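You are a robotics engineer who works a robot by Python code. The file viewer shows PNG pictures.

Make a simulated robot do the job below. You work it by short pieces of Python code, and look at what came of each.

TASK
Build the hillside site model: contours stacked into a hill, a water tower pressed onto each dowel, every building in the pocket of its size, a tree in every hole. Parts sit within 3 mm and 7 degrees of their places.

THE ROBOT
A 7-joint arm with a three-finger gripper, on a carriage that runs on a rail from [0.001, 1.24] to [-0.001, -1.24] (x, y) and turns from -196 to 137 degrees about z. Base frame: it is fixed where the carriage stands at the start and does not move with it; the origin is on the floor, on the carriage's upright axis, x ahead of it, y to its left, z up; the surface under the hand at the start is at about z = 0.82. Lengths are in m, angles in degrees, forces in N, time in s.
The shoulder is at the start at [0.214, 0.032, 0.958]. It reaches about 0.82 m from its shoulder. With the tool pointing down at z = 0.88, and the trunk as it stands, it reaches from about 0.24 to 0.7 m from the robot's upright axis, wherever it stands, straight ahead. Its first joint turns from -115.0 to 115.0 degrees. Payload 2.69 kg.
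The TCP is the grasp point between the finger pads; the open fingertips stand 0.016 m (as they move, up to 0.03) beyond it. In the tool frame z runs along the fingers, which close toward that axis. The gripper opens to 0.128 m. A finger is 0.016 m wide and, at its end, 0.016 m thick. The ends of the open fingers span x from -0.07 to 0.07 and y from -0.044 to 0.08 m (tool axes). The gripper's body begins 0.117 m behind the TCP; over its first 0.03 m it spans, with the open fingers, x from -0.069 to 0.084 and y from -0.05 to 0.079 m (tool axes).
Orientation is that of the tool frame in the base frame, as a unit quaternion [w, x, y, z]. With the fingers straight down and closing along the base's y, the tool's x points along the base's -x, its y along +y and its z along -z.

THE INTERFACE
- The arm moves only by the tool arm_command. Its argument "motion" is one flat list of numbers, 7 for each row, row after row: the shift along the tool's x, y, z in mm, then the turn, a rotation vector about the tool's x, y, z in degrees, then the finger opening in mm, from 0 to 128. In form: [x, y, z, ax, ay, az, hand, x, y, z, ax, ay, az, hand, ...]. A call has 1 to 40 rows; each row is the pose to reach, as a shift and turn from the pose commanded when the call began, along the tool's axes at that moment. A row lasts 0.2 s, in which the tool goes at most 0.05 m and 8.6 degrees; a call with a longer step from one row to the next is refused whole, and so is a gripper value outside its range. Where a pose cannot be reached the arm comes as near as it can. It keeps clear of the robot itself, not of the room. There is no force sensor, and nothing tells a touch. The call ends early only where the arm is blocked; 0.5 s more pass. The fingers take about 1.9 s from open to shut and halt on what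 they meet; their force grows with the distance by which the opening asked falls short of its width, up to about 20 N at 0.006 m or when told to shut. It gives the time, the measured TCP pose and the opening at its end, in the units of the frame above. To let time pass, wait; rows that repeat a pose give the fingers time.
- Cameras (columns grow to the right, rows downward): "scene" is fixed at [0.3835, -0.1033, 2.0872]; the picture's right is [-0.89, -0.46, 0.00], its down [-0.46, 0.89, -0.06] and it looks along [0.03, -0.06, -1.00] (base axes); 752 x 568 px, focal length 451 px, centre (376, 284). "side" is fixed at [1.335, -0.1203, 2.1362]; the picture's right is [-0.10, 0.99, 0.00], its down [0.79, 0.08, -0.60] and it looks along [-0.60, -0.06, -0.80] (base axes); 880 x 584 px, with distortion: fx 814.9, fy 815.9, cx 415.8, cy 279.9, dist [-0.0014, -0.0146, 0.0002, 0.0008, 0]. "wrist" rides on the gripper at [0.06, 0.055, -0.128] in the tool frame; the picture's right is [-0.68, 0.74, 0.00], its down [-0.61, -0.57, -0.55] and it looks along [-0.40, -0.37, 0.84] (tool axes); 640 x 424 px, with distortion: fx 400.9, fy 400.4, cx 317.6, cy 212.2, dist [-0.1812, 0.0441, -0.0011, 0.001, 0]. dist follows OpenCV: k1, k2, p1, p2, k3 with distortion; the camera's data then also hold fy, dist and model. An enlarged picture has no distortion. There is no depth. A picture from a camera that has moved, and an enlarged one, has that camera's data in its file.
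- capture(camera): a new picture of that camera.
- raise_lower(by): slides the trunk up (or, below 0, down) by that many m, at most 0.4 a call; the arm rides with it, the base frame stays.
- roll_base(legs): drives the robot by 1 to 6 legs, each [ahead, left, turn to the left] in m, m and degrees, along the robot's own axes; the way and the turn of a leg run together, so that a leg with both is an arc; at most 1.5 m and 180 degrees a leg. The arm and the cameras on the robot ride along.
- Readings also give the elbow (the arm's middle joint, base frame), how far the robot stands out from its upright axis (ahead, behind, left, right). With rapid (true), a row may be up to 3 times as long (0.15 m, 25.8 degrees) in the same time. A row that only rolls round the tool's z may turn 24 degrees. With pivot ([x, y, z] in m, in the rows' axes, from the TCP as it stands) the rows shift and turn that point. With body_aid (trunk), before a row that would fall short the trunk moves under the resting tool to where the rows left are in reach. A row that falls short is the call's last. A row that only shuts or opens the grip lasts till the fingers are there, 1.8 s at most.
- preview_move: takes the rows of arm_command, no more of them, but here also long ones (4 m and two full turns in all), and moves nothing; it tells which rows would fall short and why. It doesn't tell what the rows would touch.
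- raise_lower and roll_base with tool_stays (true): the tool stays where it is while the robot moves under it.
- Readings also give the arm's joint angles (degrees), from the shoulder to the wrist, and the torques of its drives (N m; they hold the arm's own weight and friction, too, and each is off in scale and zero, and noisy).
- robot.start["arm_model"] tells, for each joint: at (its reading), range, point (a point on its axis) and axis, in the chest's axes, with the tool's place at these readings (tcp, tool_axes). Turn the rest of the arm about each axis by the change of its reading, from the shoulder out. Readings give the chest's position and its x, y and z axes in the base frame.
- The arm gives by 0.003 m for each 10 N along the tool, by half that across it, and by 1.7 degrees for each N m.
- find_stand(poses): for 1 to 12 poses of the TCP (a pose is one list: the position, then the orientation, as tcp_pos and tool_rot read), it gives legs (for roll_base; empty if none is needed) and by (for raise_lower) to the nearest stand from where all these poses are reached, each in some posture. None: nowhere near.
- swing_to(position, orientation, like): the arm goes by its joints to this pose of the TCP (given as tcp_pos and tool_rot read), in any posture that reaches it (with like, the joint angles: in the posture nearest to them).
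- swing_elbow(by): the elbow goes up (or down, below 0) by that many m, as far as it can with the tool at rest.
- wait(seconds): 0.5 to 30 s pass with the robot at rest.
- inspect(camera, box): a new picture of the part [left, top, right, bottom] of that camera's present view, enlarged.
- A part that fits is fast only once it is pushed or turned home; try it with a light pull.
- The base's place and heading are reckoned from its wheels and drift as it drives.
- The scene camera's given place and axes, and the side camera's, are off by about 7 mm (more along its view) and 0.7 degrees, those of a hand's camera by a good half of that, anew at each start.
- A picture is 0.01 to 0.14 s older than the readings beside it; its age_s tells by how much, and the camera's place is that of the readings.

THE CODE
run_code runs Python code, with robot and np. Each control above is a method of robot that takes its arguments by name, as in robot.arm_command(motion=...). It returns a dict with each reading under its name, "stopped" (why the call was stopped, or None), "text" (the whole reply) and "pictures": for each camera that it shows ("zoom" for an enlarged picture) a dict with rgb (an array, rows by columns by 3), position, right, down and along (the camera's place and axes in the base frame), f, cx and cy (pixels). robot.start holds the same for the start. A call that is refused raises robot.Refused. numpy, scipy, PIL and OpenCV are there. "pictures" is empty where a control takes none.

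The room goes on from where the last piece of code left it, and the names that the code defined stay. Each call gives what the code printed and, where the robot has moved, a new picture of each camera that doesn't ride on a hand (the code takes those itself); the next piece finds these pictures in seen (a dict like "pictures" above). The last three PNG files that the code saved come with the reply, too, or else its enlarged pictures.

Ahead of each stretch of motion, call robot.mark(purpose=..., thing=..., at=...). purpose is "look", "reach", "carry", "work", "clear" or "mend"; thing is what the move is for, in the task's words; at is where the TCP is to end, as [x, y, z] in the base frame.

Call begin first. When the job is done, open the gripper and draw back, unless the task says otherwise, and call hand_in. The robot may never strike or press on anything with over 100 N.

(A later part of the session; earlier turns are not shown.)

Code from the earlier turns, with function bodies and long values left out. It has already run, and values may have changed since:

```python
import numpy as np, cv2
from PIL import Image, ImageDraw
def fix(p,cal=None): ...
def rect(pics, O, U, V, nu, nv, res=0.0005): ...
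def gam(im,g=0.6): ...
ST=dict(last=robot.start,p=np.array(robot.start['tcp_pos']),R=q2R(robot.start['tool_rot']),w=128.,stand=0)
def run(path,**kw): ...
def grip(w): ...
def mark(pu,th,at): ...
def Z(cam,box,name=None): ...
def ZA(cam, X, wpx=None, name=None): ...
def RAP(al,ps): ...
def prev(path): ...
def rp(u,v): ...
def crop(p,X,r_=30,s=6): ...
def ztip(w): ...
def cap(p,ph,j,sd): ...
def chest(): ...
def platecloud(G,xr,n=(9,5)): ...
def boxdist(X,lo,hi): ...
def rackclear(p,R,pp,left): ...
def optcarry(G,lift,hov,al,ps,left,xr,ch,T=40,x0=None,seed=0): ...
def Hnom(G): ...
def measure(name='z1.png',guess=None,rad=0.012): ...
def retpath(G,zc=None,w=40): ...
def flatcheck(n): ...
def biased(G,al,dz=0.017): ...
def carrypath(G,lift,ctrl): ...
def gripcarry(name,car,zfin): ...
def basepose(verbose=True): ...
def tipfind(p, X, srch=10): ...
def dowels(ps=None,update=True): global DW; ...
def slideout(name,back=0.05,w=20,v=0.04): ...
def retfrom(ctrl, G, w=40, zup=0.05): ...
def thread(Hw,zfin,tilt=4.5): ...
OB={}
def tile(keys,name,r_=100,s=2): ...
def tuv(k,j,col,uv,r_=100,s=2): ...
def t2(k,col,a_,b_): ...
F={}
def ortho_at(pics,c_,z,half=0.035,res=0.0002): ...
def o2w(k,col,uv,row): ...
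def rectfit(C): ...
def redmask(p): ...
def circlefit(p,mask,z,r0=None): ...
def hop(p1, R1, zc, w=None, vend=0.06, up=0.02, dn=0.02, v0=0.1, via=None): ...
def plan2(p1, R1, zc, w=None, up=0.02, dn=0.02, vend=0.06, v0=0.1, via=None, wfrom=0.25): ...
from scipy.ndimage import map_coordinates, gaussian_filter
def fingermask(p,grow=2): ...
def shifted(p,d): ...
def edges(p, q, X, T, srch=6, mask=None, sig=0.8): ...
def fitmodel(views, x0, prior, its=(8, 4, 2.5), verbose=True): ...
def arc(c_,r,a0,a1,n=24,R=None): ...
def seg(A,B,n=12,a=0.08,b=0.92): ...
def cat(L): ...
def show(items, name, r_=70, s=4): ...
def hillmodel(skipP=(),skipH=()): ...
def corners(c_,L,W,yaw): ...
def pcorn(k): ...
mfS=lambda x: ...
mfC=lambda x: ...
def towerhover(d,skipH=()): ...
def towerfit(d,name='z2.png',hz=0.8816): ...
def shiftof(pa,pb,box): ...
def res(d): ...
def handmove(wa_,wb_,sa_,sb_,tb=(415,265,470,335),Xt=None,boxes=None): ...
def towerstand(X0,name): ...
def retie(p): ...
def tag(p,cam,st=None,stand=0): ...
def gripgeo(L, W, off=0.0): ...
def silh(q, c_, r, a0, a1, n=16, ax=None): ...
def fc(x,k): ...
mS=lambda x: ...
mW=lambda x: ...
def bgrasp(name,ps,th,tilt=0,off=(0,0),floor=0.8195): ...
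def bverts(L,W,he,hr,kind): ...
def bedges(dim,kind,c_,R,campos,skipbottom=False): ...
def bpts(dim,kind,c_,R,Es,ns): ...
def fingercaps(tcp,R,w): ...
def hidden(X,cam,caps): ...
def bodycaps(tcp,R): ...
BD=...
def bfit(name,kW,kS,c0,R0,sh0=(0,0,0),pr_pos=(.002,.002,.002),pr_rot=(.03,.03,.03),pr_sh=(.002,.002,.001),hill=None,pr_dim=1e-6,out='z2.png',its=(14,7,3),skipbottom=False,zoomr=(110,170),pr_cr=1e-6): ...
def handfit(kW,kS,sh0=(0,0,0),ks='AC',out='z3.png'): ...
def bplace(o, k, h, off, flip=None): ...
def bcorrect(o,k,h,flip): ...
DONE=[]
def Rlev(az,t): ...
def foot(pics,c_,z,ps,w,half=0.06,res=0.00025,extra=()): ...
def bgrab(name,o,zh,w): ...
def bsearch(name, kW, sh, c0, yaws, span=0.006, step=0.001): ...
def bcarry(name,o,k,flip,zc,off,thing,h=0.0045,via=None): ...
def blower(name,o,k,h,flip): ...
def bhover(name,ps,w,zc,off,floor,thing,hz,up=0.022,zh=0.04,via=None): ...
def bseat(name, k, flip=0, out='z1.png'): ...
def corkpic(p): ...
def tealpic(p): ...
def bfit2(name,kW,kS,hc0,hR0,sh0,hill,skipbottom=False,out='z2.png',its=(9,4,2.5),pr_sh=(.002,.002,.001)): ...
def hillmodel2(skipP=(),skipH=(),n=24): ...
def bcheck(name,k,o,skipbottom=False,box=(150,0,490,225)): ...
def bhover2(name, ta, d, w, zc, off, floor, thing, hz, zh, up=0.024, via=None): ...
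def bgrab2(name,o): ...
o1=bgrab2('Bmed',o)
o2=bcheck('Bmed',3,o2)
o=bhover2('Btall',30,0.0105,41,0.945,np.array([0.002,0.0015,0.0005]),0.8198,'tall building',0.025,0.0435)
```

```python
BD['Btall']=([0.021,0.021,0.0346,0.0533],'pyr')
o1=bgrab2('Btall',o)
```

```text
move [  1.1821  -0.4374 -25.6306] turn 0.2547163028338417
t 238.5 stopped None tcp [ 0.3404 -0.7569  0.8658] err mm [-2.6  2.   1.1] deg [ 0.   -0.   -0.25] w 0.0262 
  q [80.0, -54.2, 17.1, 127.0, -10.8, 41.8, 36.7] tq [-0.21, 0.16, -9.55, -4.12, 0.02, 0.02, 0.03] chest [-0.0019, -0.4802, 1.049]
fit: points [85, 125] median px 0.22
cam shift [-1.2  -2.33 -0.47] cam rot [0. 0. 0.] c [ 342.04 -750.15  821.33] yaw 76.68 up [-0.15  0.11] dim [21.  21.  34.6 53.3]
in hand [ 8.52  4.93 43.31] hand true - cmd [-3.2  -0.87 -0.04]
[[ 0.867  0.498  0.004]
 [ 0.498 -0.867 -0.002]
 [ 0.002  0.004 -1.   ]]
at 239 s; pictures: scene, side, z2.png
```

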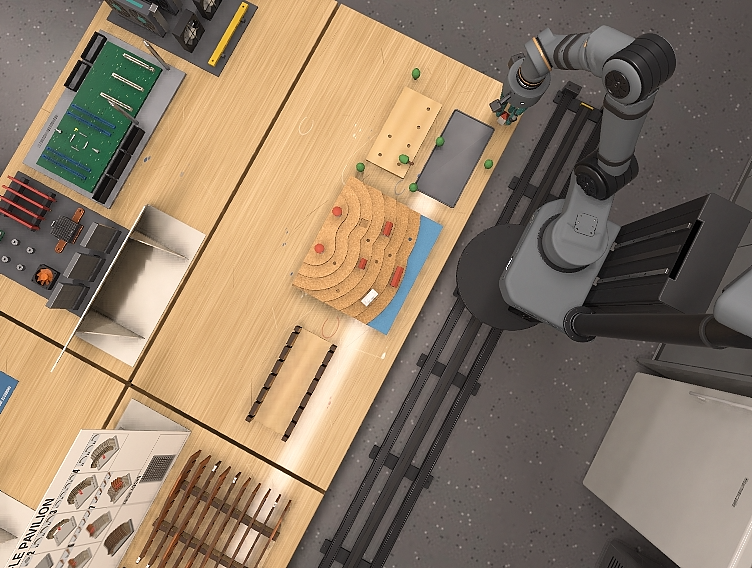

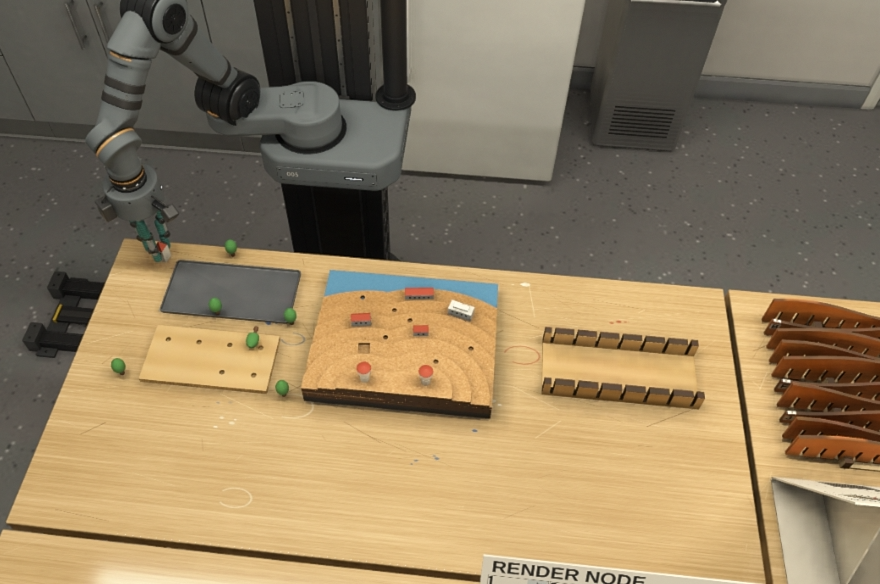

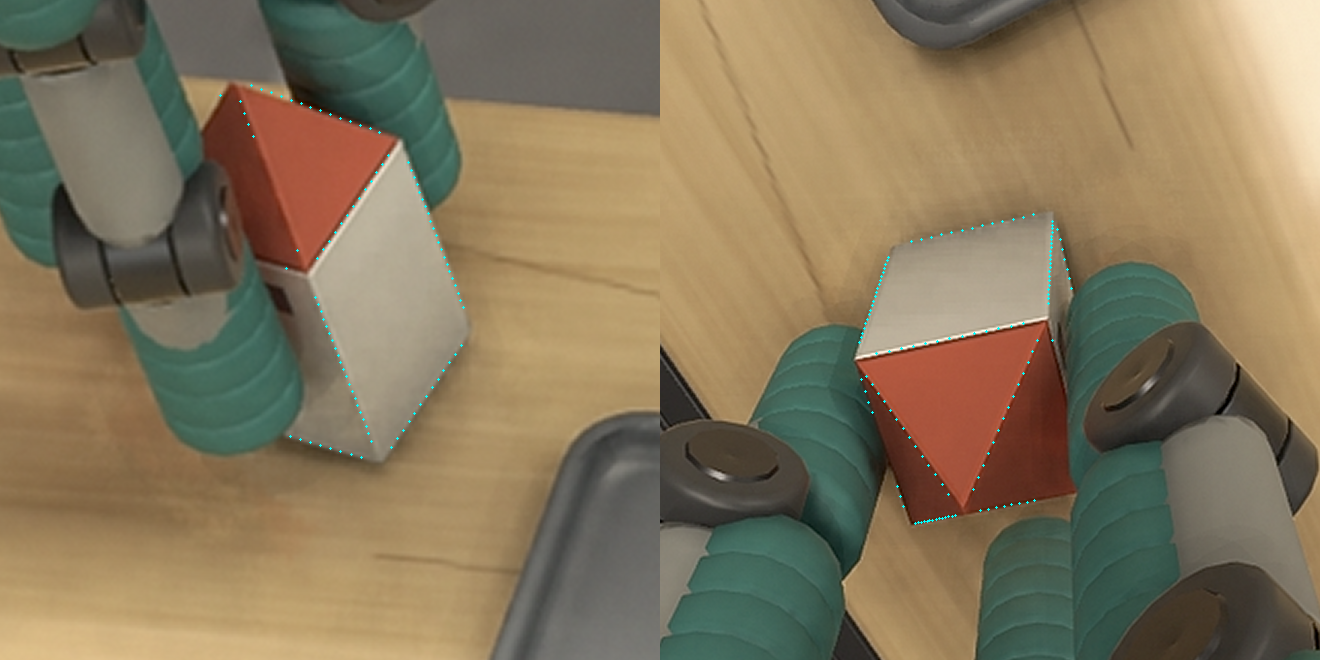

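```python
o2=bcarry('Btall',o1,5,0,0.955,(0.0022,0.0,0.0006),'tall building')
```

```text
17 every row is in reach
t 242.4 stopped None tcp [ 0.5481 -0.3067  0.9173] err mm [-2.1  1.6 -0.7] deg [-0.19 -0.17  0.22] w 0.0262 
  q [24.3, -58.6, 35.3, 79.7, -21.6, 76.9, 66.5] tq [-0.12, 0.26, -14.82, -5.28, -0.04, 0.1, -0.02] chest [-0.0023, -0.4798, 1.0491]
fit: points [29, 36, 123, 53, 87] median px 0.26
in hand [ 8.52  4.73 43.55] hand true - cmd [-1.41  0.68 -0.79] up [-0.01  0.03]
to pocket [0.76 0.46 4.04] yaw off -0.07
at 242 s; pictures: scene, side, z2.png
```

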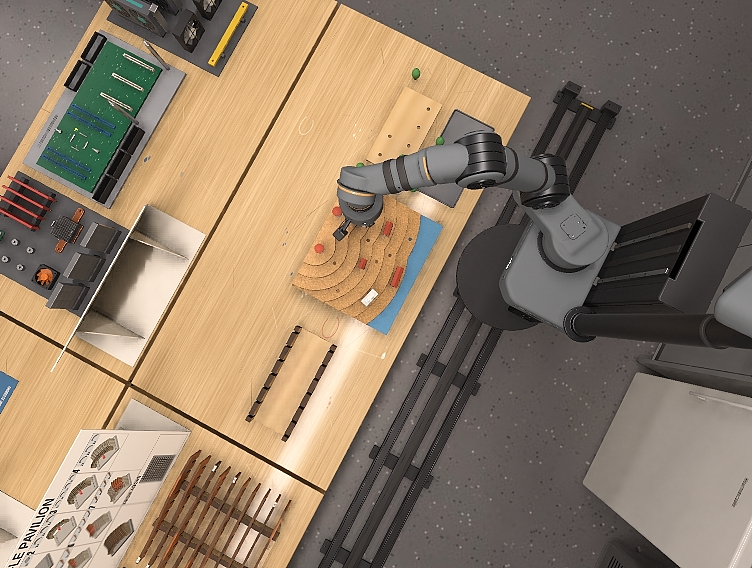

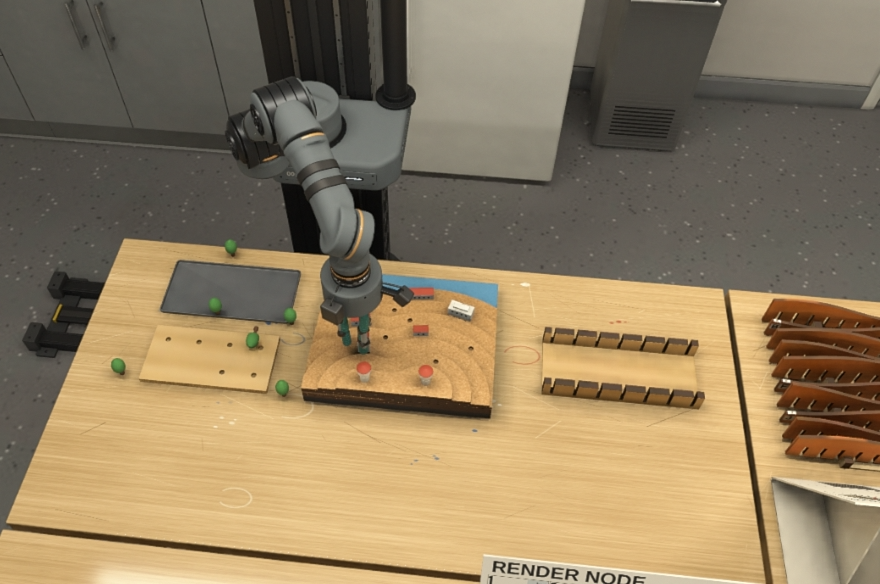

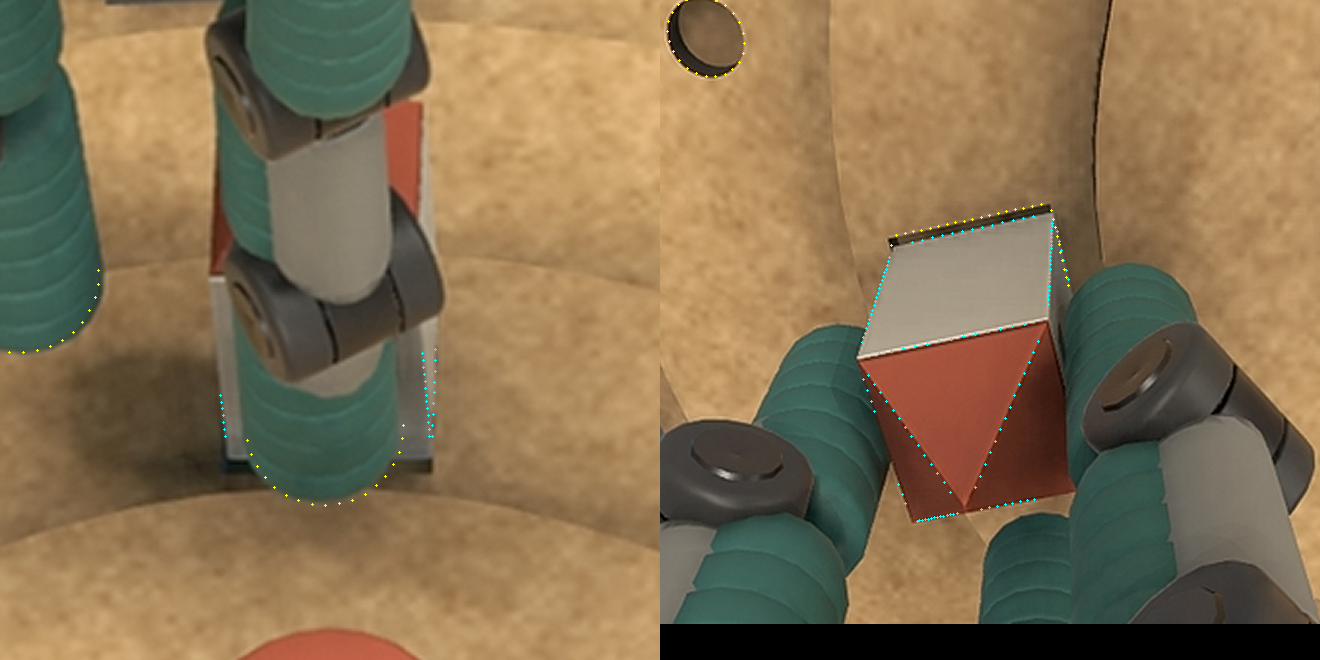

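```python
o3=blower('Btall',o2,5,-0.004,0)
```

```text
[-0.7487 -0.4584 -8.0444]
t 243.9 stopped None tcp [ 0.5478 -0.3085  0.9091] err mm [-1.6  0.3 -0.8] deg [-0.14 -0.07  0.15] w 0.0262 
  q [24.9, -59.3, 35.8, 80.7, -20.9, 75.0, 67.2] tq [0.25, -0.04, -14.65, -5.19, 0.0, -0.05, 0.04] chest [-0.0023, -0.48, 1.0491]
fit: points [20, 36, 104, 24, 84] median px 0.25
in hand [ 8.59  4.84 43.23] hand true - cmd [-1.53  0.09  0.22] up [0.09 0.07]
to pocket [-0.11 -0.44 -2.67] yaw off -0.03
at 244 s; pictures: scene, side, z2.png
```

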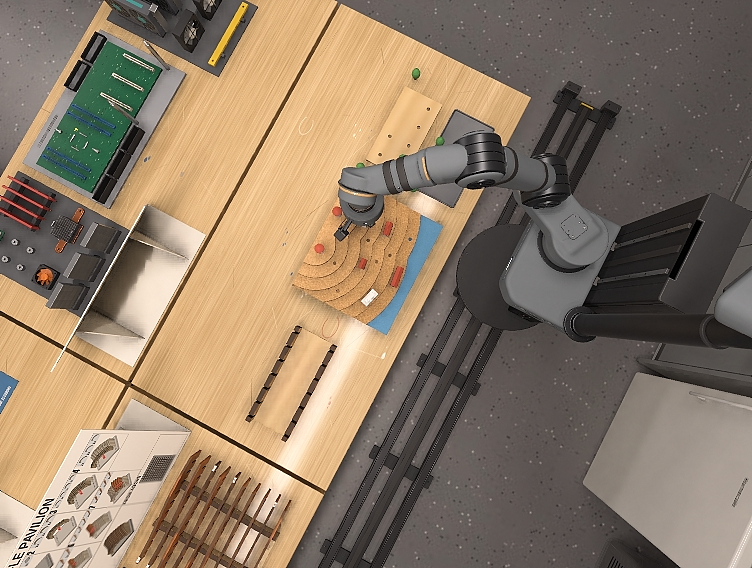

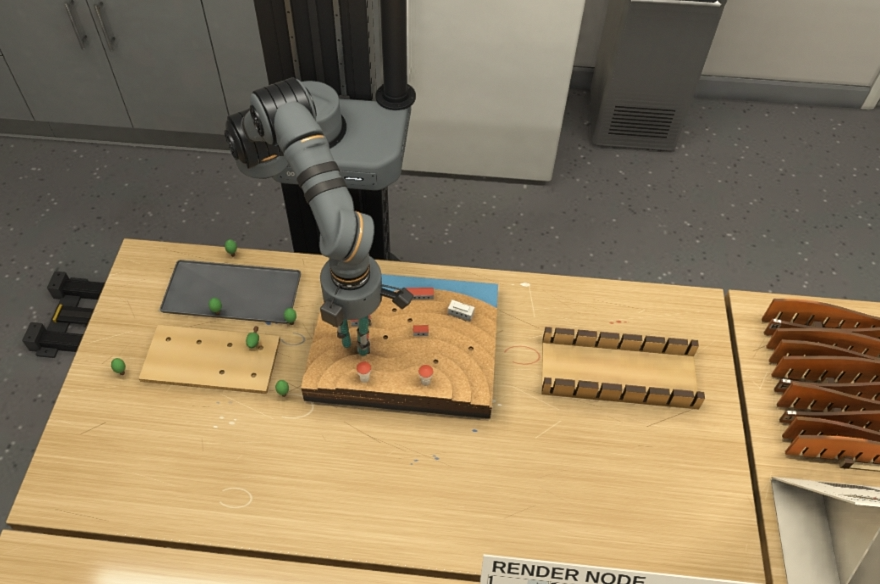

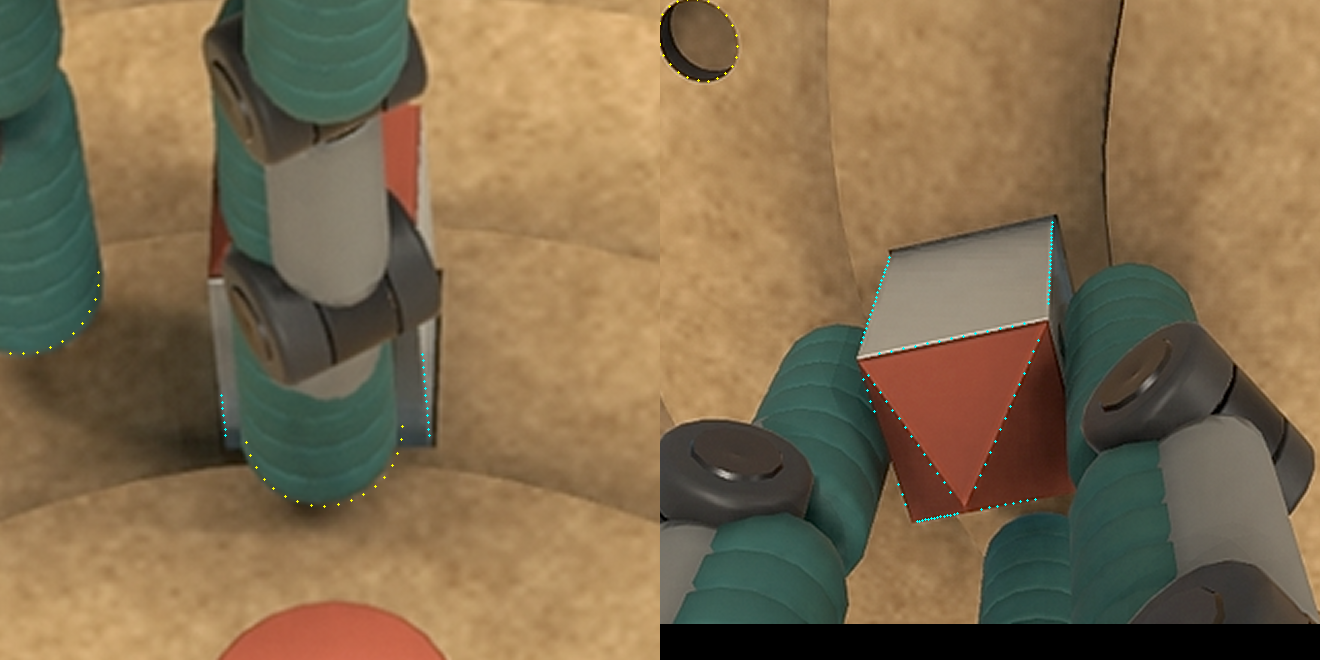

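```python
mark('clear','tall building',ST['p']+[0,0,0.045]); grip(40); DONE.append(5)
print({k:np.round(F[k][0],4) if isinstance(F[k],(list,tuple)) else F[k] for k in F if k.startswith('tr')})
ims=[]; ims2=[]
for n in ['tr1','tr2','tr3','tr4','tr5','tr6']:
    X=np.array(F[n][0])-([0,0,0.02] if n!='tr6' else [0.022,0,0]); ims.append(gam(crop(ZA('side',X),X,95,2),0.85))
    pc_=[p for p in OB[n] if p['cam']=='scene'] if isinstance(OB[n],(list,tuple)) else [OB[n][k] for k in OB[n] if k=='scene']
    ims2.append(gam(crop(pc_[0],X,63,3),0.85))
Image.fromarray(np.vstack([np.hstack(ims[:3]),np.hstack(ims[3:])])).save('z1.png'); Image.fromarray(np.vstack([np.hstack(ims2[:3]),np.hstack(ims2[3:])])).save('z2.png')
```

```text
t 244.4 stopped None tcp [ 0.5478 -0.3086  0.909 ] err mm [-1.6  0.2 -0.9] deg [-0.19 -0.17  0.15] w 0.0401 
  q [24.9, -59.3, 35.8, 80.7, -20.9, 75.0, 67.2] tq [-0.37, 0.11, -14.5, -5.43, 0.0, 0.04, 0.02] chest [-0.0023, -0.48, 1.0491]
{'tr1': array([ 0.3203, -0.6095,  0.8655]), 'tr2': array([ 0.4692, -0.603 ,  0.8696]), 'tr3': array([ 0.4748, -0.4543,  0.8649]), 'tr4': array([ 0.6328, -0.4375,  0.8656]), 'tr5': array([ 0.6195, -0.7485,  0.8658])}
Traceback (most recent call last):
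  File "code137", line 6, in <module>
    pc_=[p for p in OB[n] if p['cam']=='scene'] if isinstance(OB[n],(list,tuple)) else [OB[n][k] for k in OB[n] if k=='scene']
                             ~^^^^^^^
IndexError: only integers, slices (`:`), ellipsis (`...`), numpy.newaxis (`None`) and integer or boolean arrays are valid indices
at 244 s; pictures: scene, side, 581_zoom.png
```

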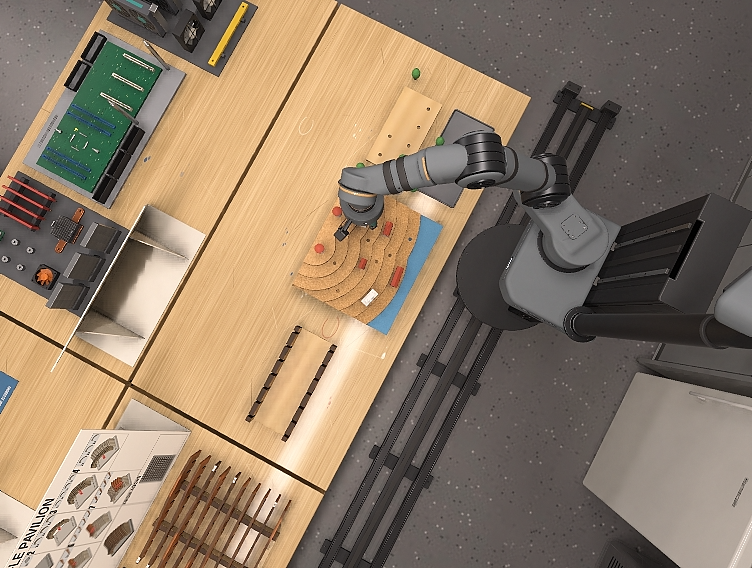

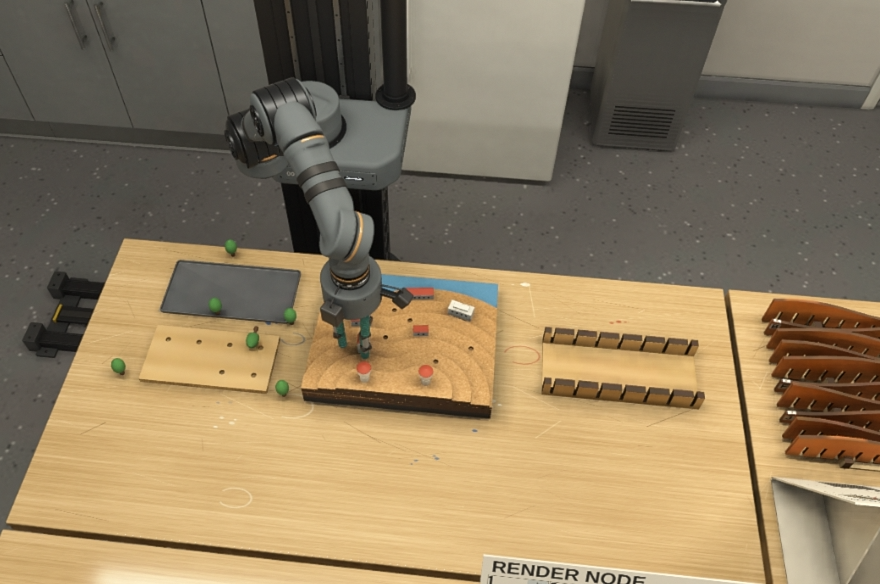

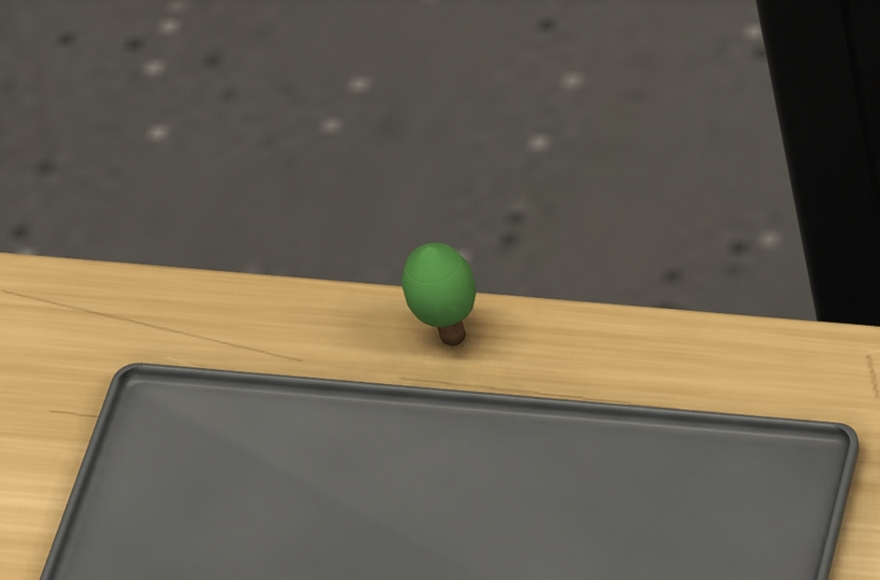

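```python
print({k:type(v) for k,v in OB['tr1'].items()} if isinstance(OB['tr1'],dict) else [type(v) for v in OB['tr1']])
TP={n:np.array(F[n][0]) for n in ['tr1','tr2','tr3','tr4','tr5']}; TP['tr6']=np.array([0.5514,-0.5153,0.8433])
def obpic(n,cam):
    it=OB[n].values() if isinstance(OB[n],dict) else OB[n]
    return [p for p in it if isinstance(p,dict) and p.get('cam')==cam][0]
ims=[]; ims2=[]; TS={}
for n in TP:
    X=TP[n]-([0,0,0.02] if n!='tr6' else [0.022,0,0]); TS[n]=ZA('side',X); ims.append(gam(crop(TS[n],X,70,3),0.75)); ims2.append(gam(crop(obpic(n,'scene'),X,70,3),0.75))
Image.fromarray(np.vstack([np.hstack(ims[:3]),np.hstack(ims[3:])])).save('z1.png'); Image.fromarray(np.vstack([np.hstack(ims2[:3]),np.hstack(ims2[3:])])).save('z2.png')
```

```text
[<class 'numpy.ndarray'>, <class 'dict'>, <class 'dict'>]
at 244 s; pictures: z1.png, z2.png
```

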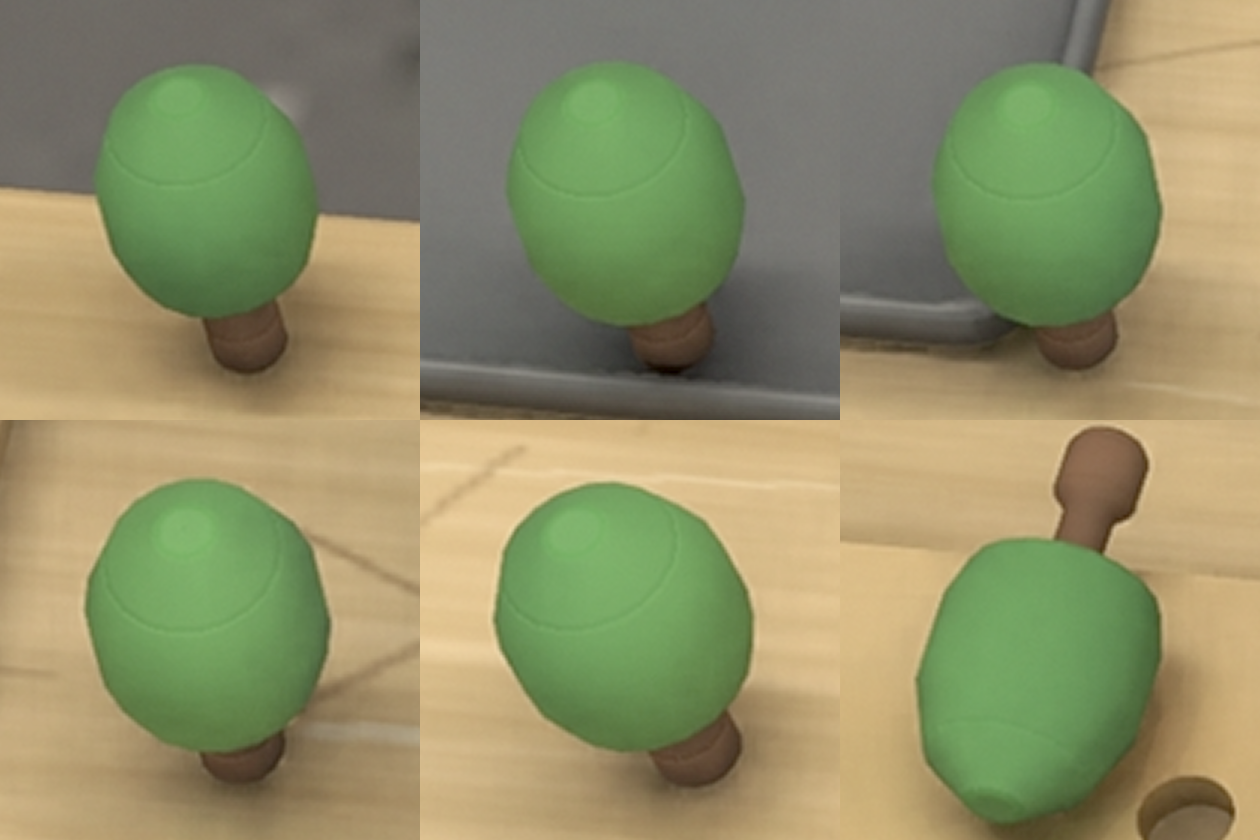

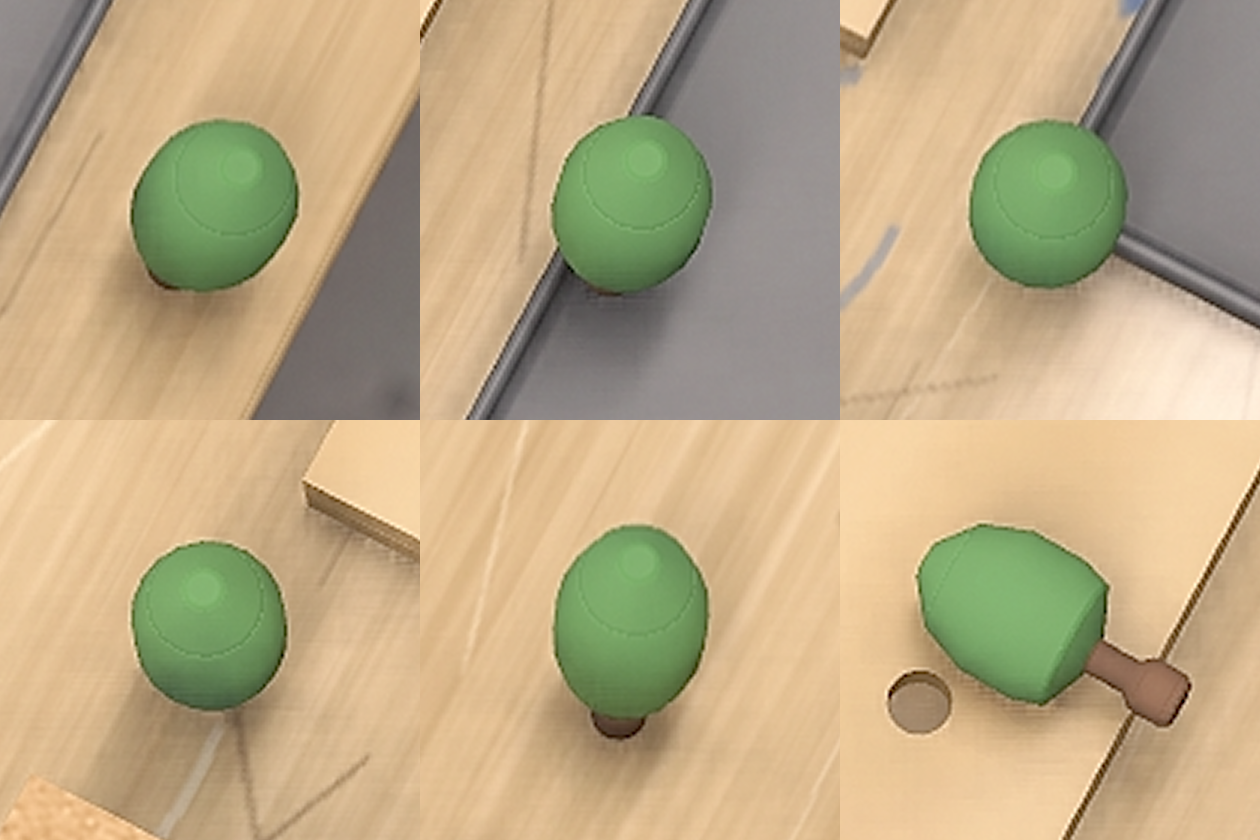

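```python
src11='''
def greenpic(p):
    q={k:v for k,v in p.items() if k!='_g'}; im=np.asarray(p['rgb']).astype(float)+8
    g=gaussian_filter(np.clip((im[...,1]-0.5*(im[...,0]+im[...,2]))/im.sum(-1)*8,0,1.0),0.7); q['_g']=np.stack([g,0*g,0*g],-1); return q
def lathe(prof,c_,a,campos,angs):
    # outline of a convex turned body; angle 0 = toward its top as seen
    prof=np.array(prof); m=c_+a*prof[:,0].mean(); d=m-campos; d/=np.linalg.norm(d); u=a-d*(a@d); u/=np.linalg.norm(u); v=np.cross(d,u)
    an=np.radians(angs)[:,None]; n=np.cos(an)*u+np.sin(an)*v; X=None
    for it in range(2):
        if X is not None:
            e=X-campos; e/=np.linalg.norm(e,axis=1)[:,None]; n=n-e*(n*e).sum(1)[:,None]; n/=np.linalg.norm(n,axis=1)[:,None]
        na=n@a; npp=n-na[:,None]*a; L=np.linalg.norm(npp,axis=1); s=na[:,None]*prof[:,0]+L[:,None]*prof[:,1]
        w=np.exp((s-s.max(1)[:,None])/0.00004); w/=w.sum(1)[:,None]
        X=c_+(w@prof[:,0])[:,None]*a+(w@prof[:,1])[:,None]*npp/L[:,None]
    return X,np.cross(e,n)
def axisof(tx,ty,R0=None):
    a=np.array([tx,ty,1.]); a/=np.linalg.norm(a); return a if R0 is None else R0@a
def ring(c_,a,z,r,campos,a0,a1,n):
    u=campos-c_; u=u-a*(u@a); u/=np.linalg.norm(u); return arc(c_+a*z,r,a0,a1,n,np.stack([u,np.cross(a,u),a],1))
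'''
exec(src11)
X6=np.array([0.5059,-0.5147,0.8413]); a6=(TP['tr6']-X6); print(np.linalg.norm(a6)); a6/=np.linalg.norm(a6)
pc6=obpic('tr6','scene'); V6=np.cross([0,0,1],a6)
im=rect([pc6],X6-a6*0.005-V6*0.016,a6,V6,1120,640,0.00005); im=Image.fromarray(gam(im,0.8)); d=ImageDraw.Draw(im)
for z_ in range(0,51,5): d.line([(100+z_*20,0),(100+z_*20,15)],fill='red'); d.text((102+z_*20,15),str(z_),fill='red')
for r_ in range(-15,16,5): d.line([(0,320+r_*20),(15,320+r_*20)],fill='red')
im.save('z1.png'); print(fix(pc6)['position'])
```

```text
0.04554788688841667
[ 0.3857 -0.1036  2.0824]
at 244 s; pictures: z1.png
```

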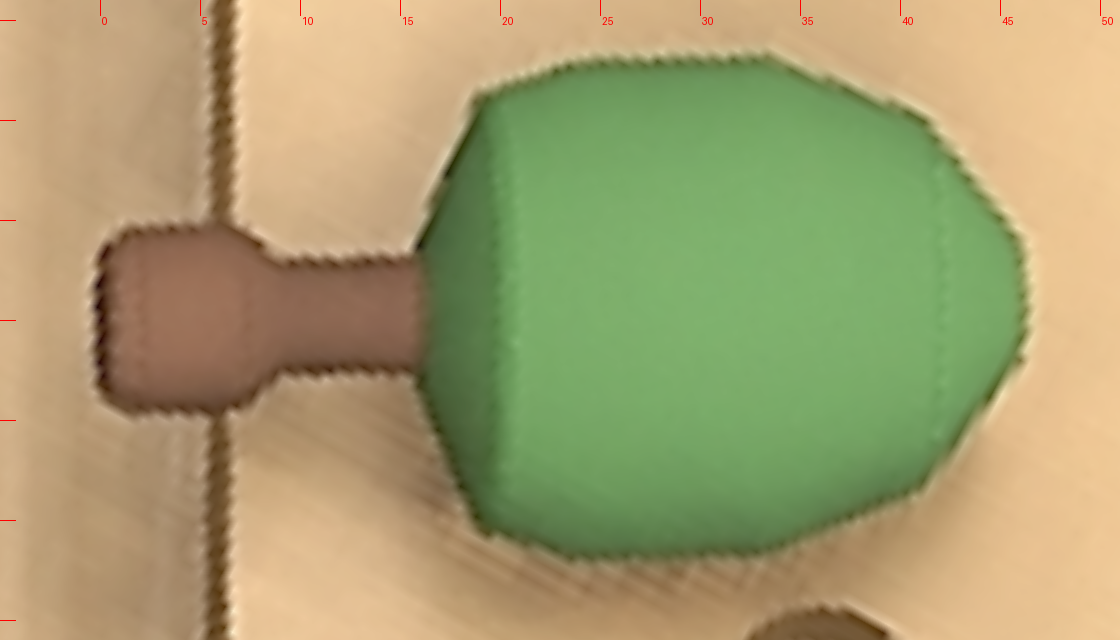

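```python
PC0=np.array([[16,2.6],[19,10.5],[24,12],[33,12],[41,9],[46,2.5]])/1000; PF0=np.array([[0,3.0],[1.5,4.35],[7,4.35],[9,2.6]])/1000
names=list(TP); R6=np.stack([np.cross(V6,a6),V6,a6],1)
x0=[]; pr=[]
for n in names:
    x0+=[*(TP[n]-[0,0,0.046] if n!='tr6' else X6),0,0]; pr+=[.002,.002,.002]+([1e-4,1e-4] if n!='tr6' else [.05,.05])
x0+=[*PC0[1:].ravel(),PF0[1,0],PF0[1,1],PF0[2,0]]; pr+=[.001]*8+[.0001,.0005,.0003,.0003,.0005]
def unpack(x):
    pc=PC0.copy(); pc[1:]=x[30:40].reshape(5,2); pf=PF0.copy(); pf[1]=x[40:42]; pf[2]=[x[42],x[41]]; pf[0,1]=x[41]-0.0013; return pc,pf
def tpose(x,i): return x[5*i:5*i+3],axisof(x[5*i+3],x[5*i+4],R6 if i==5 else None)
views=[]; vi=[]
for i,n in enumerate(names):
    for p in (TS[n],obpic(n,'scene')):
        q=fix(p); cp=q['position']
        mf=(lambda i,cp:lambda x:lathe(unpack(x)[0],*tpose(x,i),cp,np.arange(0,360,9.)))(i,cp); views.append((greenpic(p),(lambda q:lambda x:q)(q),mf,None)); it=[mf]
        if p['cam']=='side' or n=='tr6':
            mf2=(lambda i,cp:lambda x:lathe(unpack(x)[1],*tpose(x,i),cp,np.arange(95,266,10.)))(i,cp); views.append((p,(lambda q:lambda x:q)(q),mf2,None)); it.append(mf2)
        vi.append((p,q,i,it))
x=fitmodel(views,x0,pr,its=(5,2.5))
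PCR,PFT=unpack(x); print(np.round(PCR*1000,2),np.round(PFT*1000,2))
TR={n:tpose(x,i) for i,n in enumerate(names)}
for n in names: print(n,np.round(TR[n][0],4),np.round(TR[n][1],3))
show([(p,q,TR[names[i]][0]+TR[names[i]][1]*0.024,[m(x)[0] for m in it]) for p,q,i,it in vi[8:]],'z1.png',75,2)
```

```text
fit: points [40, 18, 40, 40, 18, 40, 40, 18, 40, 40, 18, 40, 40, 18, 40, 40, 18, 40, 18] median px 0.17
[[16.    2.6 ]
 [19.04 10.35]
 [24.03 11.84]
 [33.09 11.91]
 [41.19  9.01]
 [46.01  3.26]] [[0.   3.07]
 [1.49 4.37]
 [7.   4.37]
 [9.   2.6 ]]
tr1 [ 0.3202 -0.6094  0.8194] [-0. -0.  1.]
tr2 [ 0.4693 -0.6029  0.8234] [-0. -0.  1.]
tr3 [ 0.4752 -0.4542  0.8193] [-0. -0.  1.]
tr4 [ 0.6327 -0.4374  0.8194] [0. 0. 1.]
tr5 [ 0.6194 -0.7485  0.8192] [0. 0. 1.]
tr6 [ 0.5057 -0.5139  0.8436] [ 0.999 -0.05  -0.005]
at 244 s; pictures: z1.png
```

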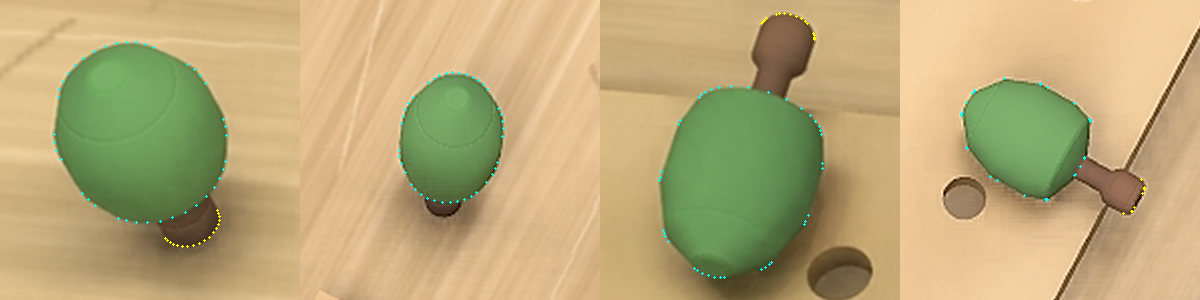

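```python
src12='''
def greenpic(p):
    q={k:v for k,v in p.items() if k!='_g'}; im=np.asarray(p['rgb']).astype(float)+8
    g=gaussian_filter(np.clip(np.minimum(im[...,1]-im[...,0],im[...,1]-im[...,2])/im.sum(-1)*5+0.15,0,0.9),0.7); q['_g']=np.stack([g,0*g,0*g],-1); return q
def tfit(pics,hc0,ha0,sh0,hill=None,pr_sh=(.0015,.0015,.001),pr_h=(.001,.001,.001),pr_t=0.01,out='z2.png',its=(8,4,2.5),world=None,foot=True,kX=None):
    # pics[0] is the wrist picture; hc0, ha0: foot centre and axis in the hand
    kW=pics[0]; tcp=np.array(kW['tcp']); Rt=np.array(kW['R']); sh0=np.array(sh0,float); ha0=np.array(ha0,float)
    e1=np.cross(ha0,[1,0,0] if abs(ha0[0])<0.8 else [0,1,0]); e1/=np.linalg.norm(e1); Rb=np.stack([e1,np.cross(ha0,e1),ha0],1)
    def pose(x):
        a=Rt@axisof(x[6],x[7],Rb); return tcp+x[:3]+Rt@(x[3:6]+ha0*0.028)-a*0.028,a
    x0=np.array([*sh0,*hc0,0,0],float); c0,a0=pose(x0); caps=fingercaps(tcp+sh0,Rt,kW['w']); views=[]; items=[]
    crown=[(c0+a0*0.027,c0+a0*0.034,0.0122)]
    for p in pics:
        cf=(lambda x:shifted(kW,x[:3])) if p is kW else (lambda q:lambda x:q)(fix(p)); q0=cf(x0); cp=q0['position']; cc=caps+([] if p is kW else bodycaps(tcp,Rt)); mk=fingermask(p,1); it=[]
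        def add(pic,fun,occ,mask):
            keep=~hidden(fun(x0)[0],cp,occ); mf=lambda x:tuple(a[keep] for a in fun(x)); views.append((pic,cf,mf,mask)); it.append(mf)
        add(greenpic(p),(lambda cf:lambda x:lathe(PCR,*pose(x),cf(x)['position'],np.arange(0,360,6.)))(cf),[(A,B,r-0.0005) for A,B,r in cc],None)
        if foot: add(p,(lambda cf:lambda x:lathe(PFT,*pose(x),cf(x)['position'],np.arange(100,261,10.)))(cf),cc+crown,mk)
        if p is kW:
            add(p,(lambda cp:lambda x:ring(*pose(x),PCR[4,0],PCR[4,1],cp,-100,100,16))(cp),cc,mk)
            if hill is not None: add(p,lambda x:hill,cc+crown+[(c0+a0*0.004,c0+a0*0.006,0.0047),(c0+a0*0.006,c0+a0*0.02,0.003)],mk)
        else:
            rf=kW['w']/2+0.0081; qS=q0
            fm=(lambda qS:lambda x:cat([silh(qS,tcp+x[:3]+Rt@[rf*np.cos(np.radians(a))-0.00005,rf*np.sin(np.radians(a))-0.00015,0.0245],0.008,-85,85,18,Rt[:,2]) for a in (90,-30,210)]))(qS)
            X=fm(x0)[0]; kf=~hidden(X+(cp-X)/np.linalg.norm(cp-X,axis=1)[:,None]*0.022,cp,cc)&(~hidden(X,cp,crown))
            if abs((X.mean(0)-cp)@Rt[:,2])/np.linalg.norm(X.mean(0)-cp)>0.6:
                ff=(lambda fm,kf:lambda x:tuple(a[kf] for a in fm(x)))(fm,kf); views.append((tealpic(p),cf,ff,None)); it.append(ff)
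        items.append((p,cf,it))
    if kX is not None:
        cx_=lambda x:shifted(kX,x[:3]+tcp-np.array(kX['tcp'])); cp=cx_(x0)['position']; kx=~hidden(hill[0],cp,caps+crown+OCC)&(np.linalg.norm(hill[0][:,:2]-c0[:2],axis=1)>0.015); hx=(hill[0][kx],hill[1][kx])
        if kx.sum(): views.append((kX,cx_,lambda x:hx,fingermask(kX)))
    x=fitmodel(views,x0,[*pr_sh,*pr_h,pr_t,pr_t],its=its); c_,a=pose(x)
    show([(p,cf(x),c_+a*0.018,[m(x)[0] for m in it]) for p,cf,it in items],out,[130,85,60][:len(items)],2)
    o=dict(x=x,c=c_,a=a,tcp=tcp+x[:3],Rh=Rt,hc=Rt.T@(c_-tcp-x[:3]),ha=Rt.T@a); o['off']=o['tcp']-ST['p']; o['cmd']=ST['p'].copy()
    print('foot',np.round(c_*1000,2),'lean deg',np.round(np.degrees(a[:2]),2),'in hand',np.round(o['hc']*1000,2),np.round(o['ha'],3),'true - cmd',np.round(o['off']*1000,2)); return o
OCC=[]
ZH=0.049
def treach(n,ps,zc,up,off=(0.0022,0.001,0.0005),w=38,via=None):
    Rg=RAP(0,ps); g=TR[n][0]+[0,0,ZH]+off; pth=plan2(g,Rg,zc,w=w,up=up,dn=0.034,vend=0.08,via=via); t_=prev(pth); print(len(pth),t_)
    if 'every row is in reach' not in t_: return None
    mark('reach','tree',g); r=run(pth)
    kW=Z('wrist',[190,30,450,202]); kS=ZA('side',TR[n][0]+[0,0,0.02]); Rt=np.array(kW['R']); sh=ST['p']-off-np.array(kW['tcp'])
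    return tfit([kW,kS],[0,0,ZH],Rt.T@[0,0,1],sh,pr_h=(.002,.002,.001),pr_t=0.003,its=(12,6,2.5))
'''
exec(src12)
o=treach('tr4',150,0.965,0.042)
bseat('Btall',5)
```

```text
11 every row is in reach
t 247.1 stopped None tcp [ 0.6343 -0.4356  0.8673] err mm [-0.6  0.8 -1.6] deg [-0.19  0.17  0.09] w 0.0378 
  q [28.2, -43.5, 45.8, 71.8, -20.7, 73.7, 24.7] tq [0.29, -0.27, -15.99, -5.21, 0.1, -0.06, 0.07] chest [-0.0024, -0.48, 1.0491]
fit: points [33, 15, 16, 42, 16, 40] median px 0.48
foot [ 633.23 -436.88  820.37] lean deg [0.09 0.06] in hand [ 0.48 -0.3  47.78] [ 0.    -0.002 -1.   ] true - cmd [-0.94 -0.35 -0.78]
fit: points [70, 80] median px 0.25
Btall seat error mm [-0.1   0.03 -0.04] deg [ 0.26 -0.4   0.  ]
at 247 s; pictures: scene, side, z2.png, z1.png
```

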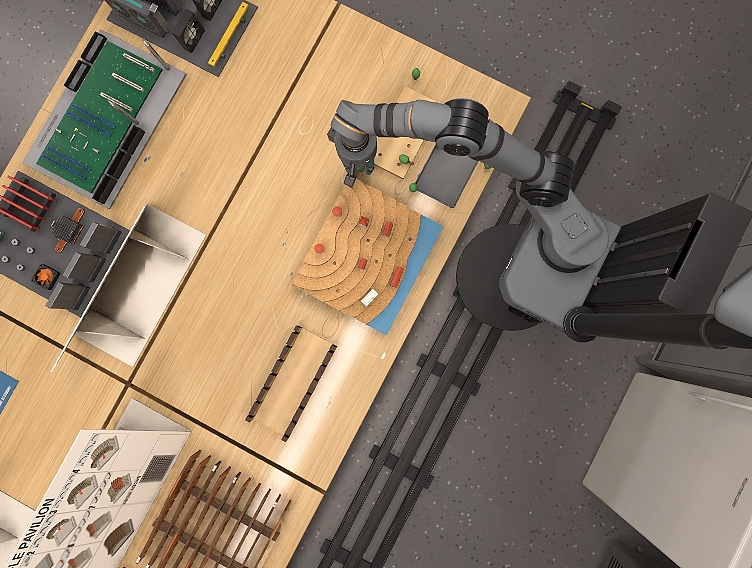

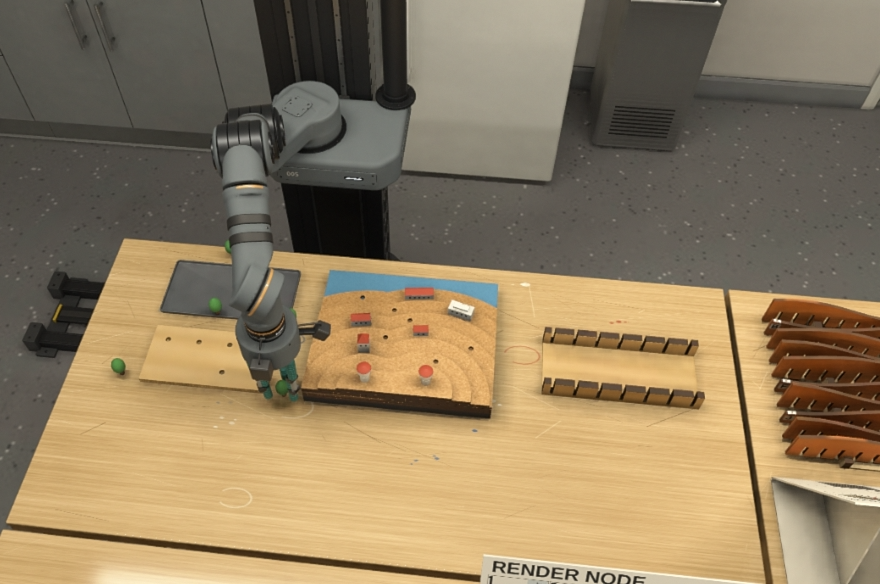

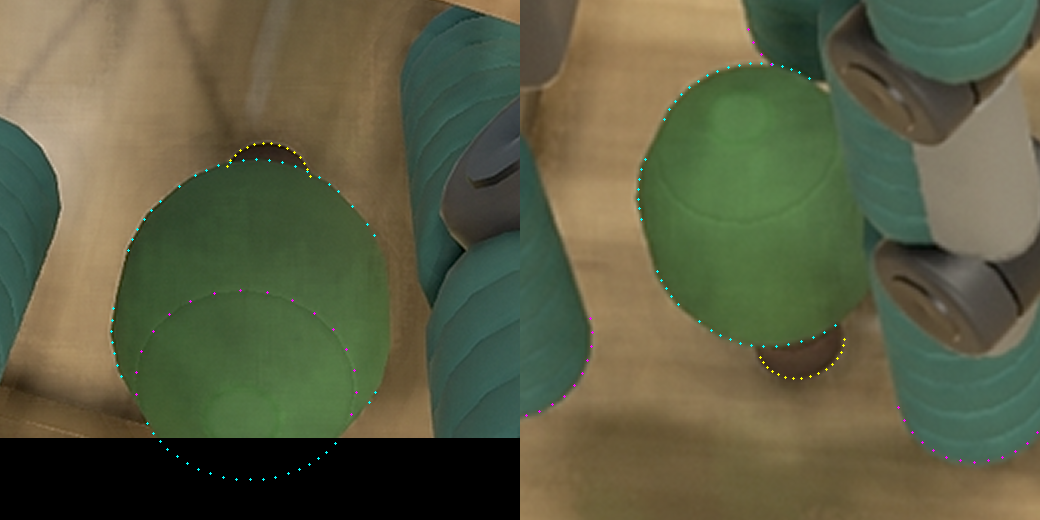

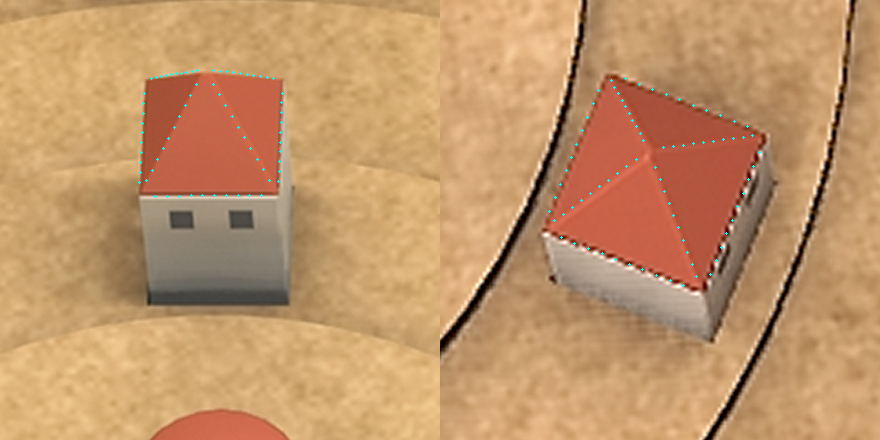

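```python
WBX=[180,45,460,230]
def tgrab(n,o):
    e=o['hc'][:2]-[-0.0001,-0.0002]
    if np.linalg.norm(e)>0.0008:
        pn=ST['p']+ST['R']@[*e,0]; r=run([(pn,ST['R'],33),(pn,ST['R'],0)])
    else: r=grip(0)
    kW=Z('wrist',WBX); kS=ZA('side',TR[n][0]+[0,0,0.02]); sh=ST['p']+o['off']-np.array(kW['tcp'])
    return tfit([kW,kS],[0,0,o['hc'][2]],[0,0,-1],sh,pr_h=(.0005,.0005,.001),pr_t=0.02)
o1=tgrab('tr4',o)
```

```text
t 247.8 stopped None tcp [ 0.6342 -0.4355  0.8673] err mm [-0.7  0.9 -1.6] deg [-0.19  0.17  0.09] w 0.0236 
  q [28.2, -43.5, 45.8, 71.8, -20.7, 73.7, 24.7] tq [-0.21, 0.18, -16.09, -5.45, 0.03, 0.06, 0.02] chest [-0.0023, -0.48, 1.0491]
fit: points [31, 12, 9, 27, 12, 36] median px 0.25
foot [ 623.06 -441.44  800.68] lean deg [0.23 0.14] in hand [-0.09 -0.   47.88] [-0.002 -0.    -1.   ] true - cmd [-11.76  -4.88 -20.36]
at 248 s; pictures: scene, side, z2.png
```

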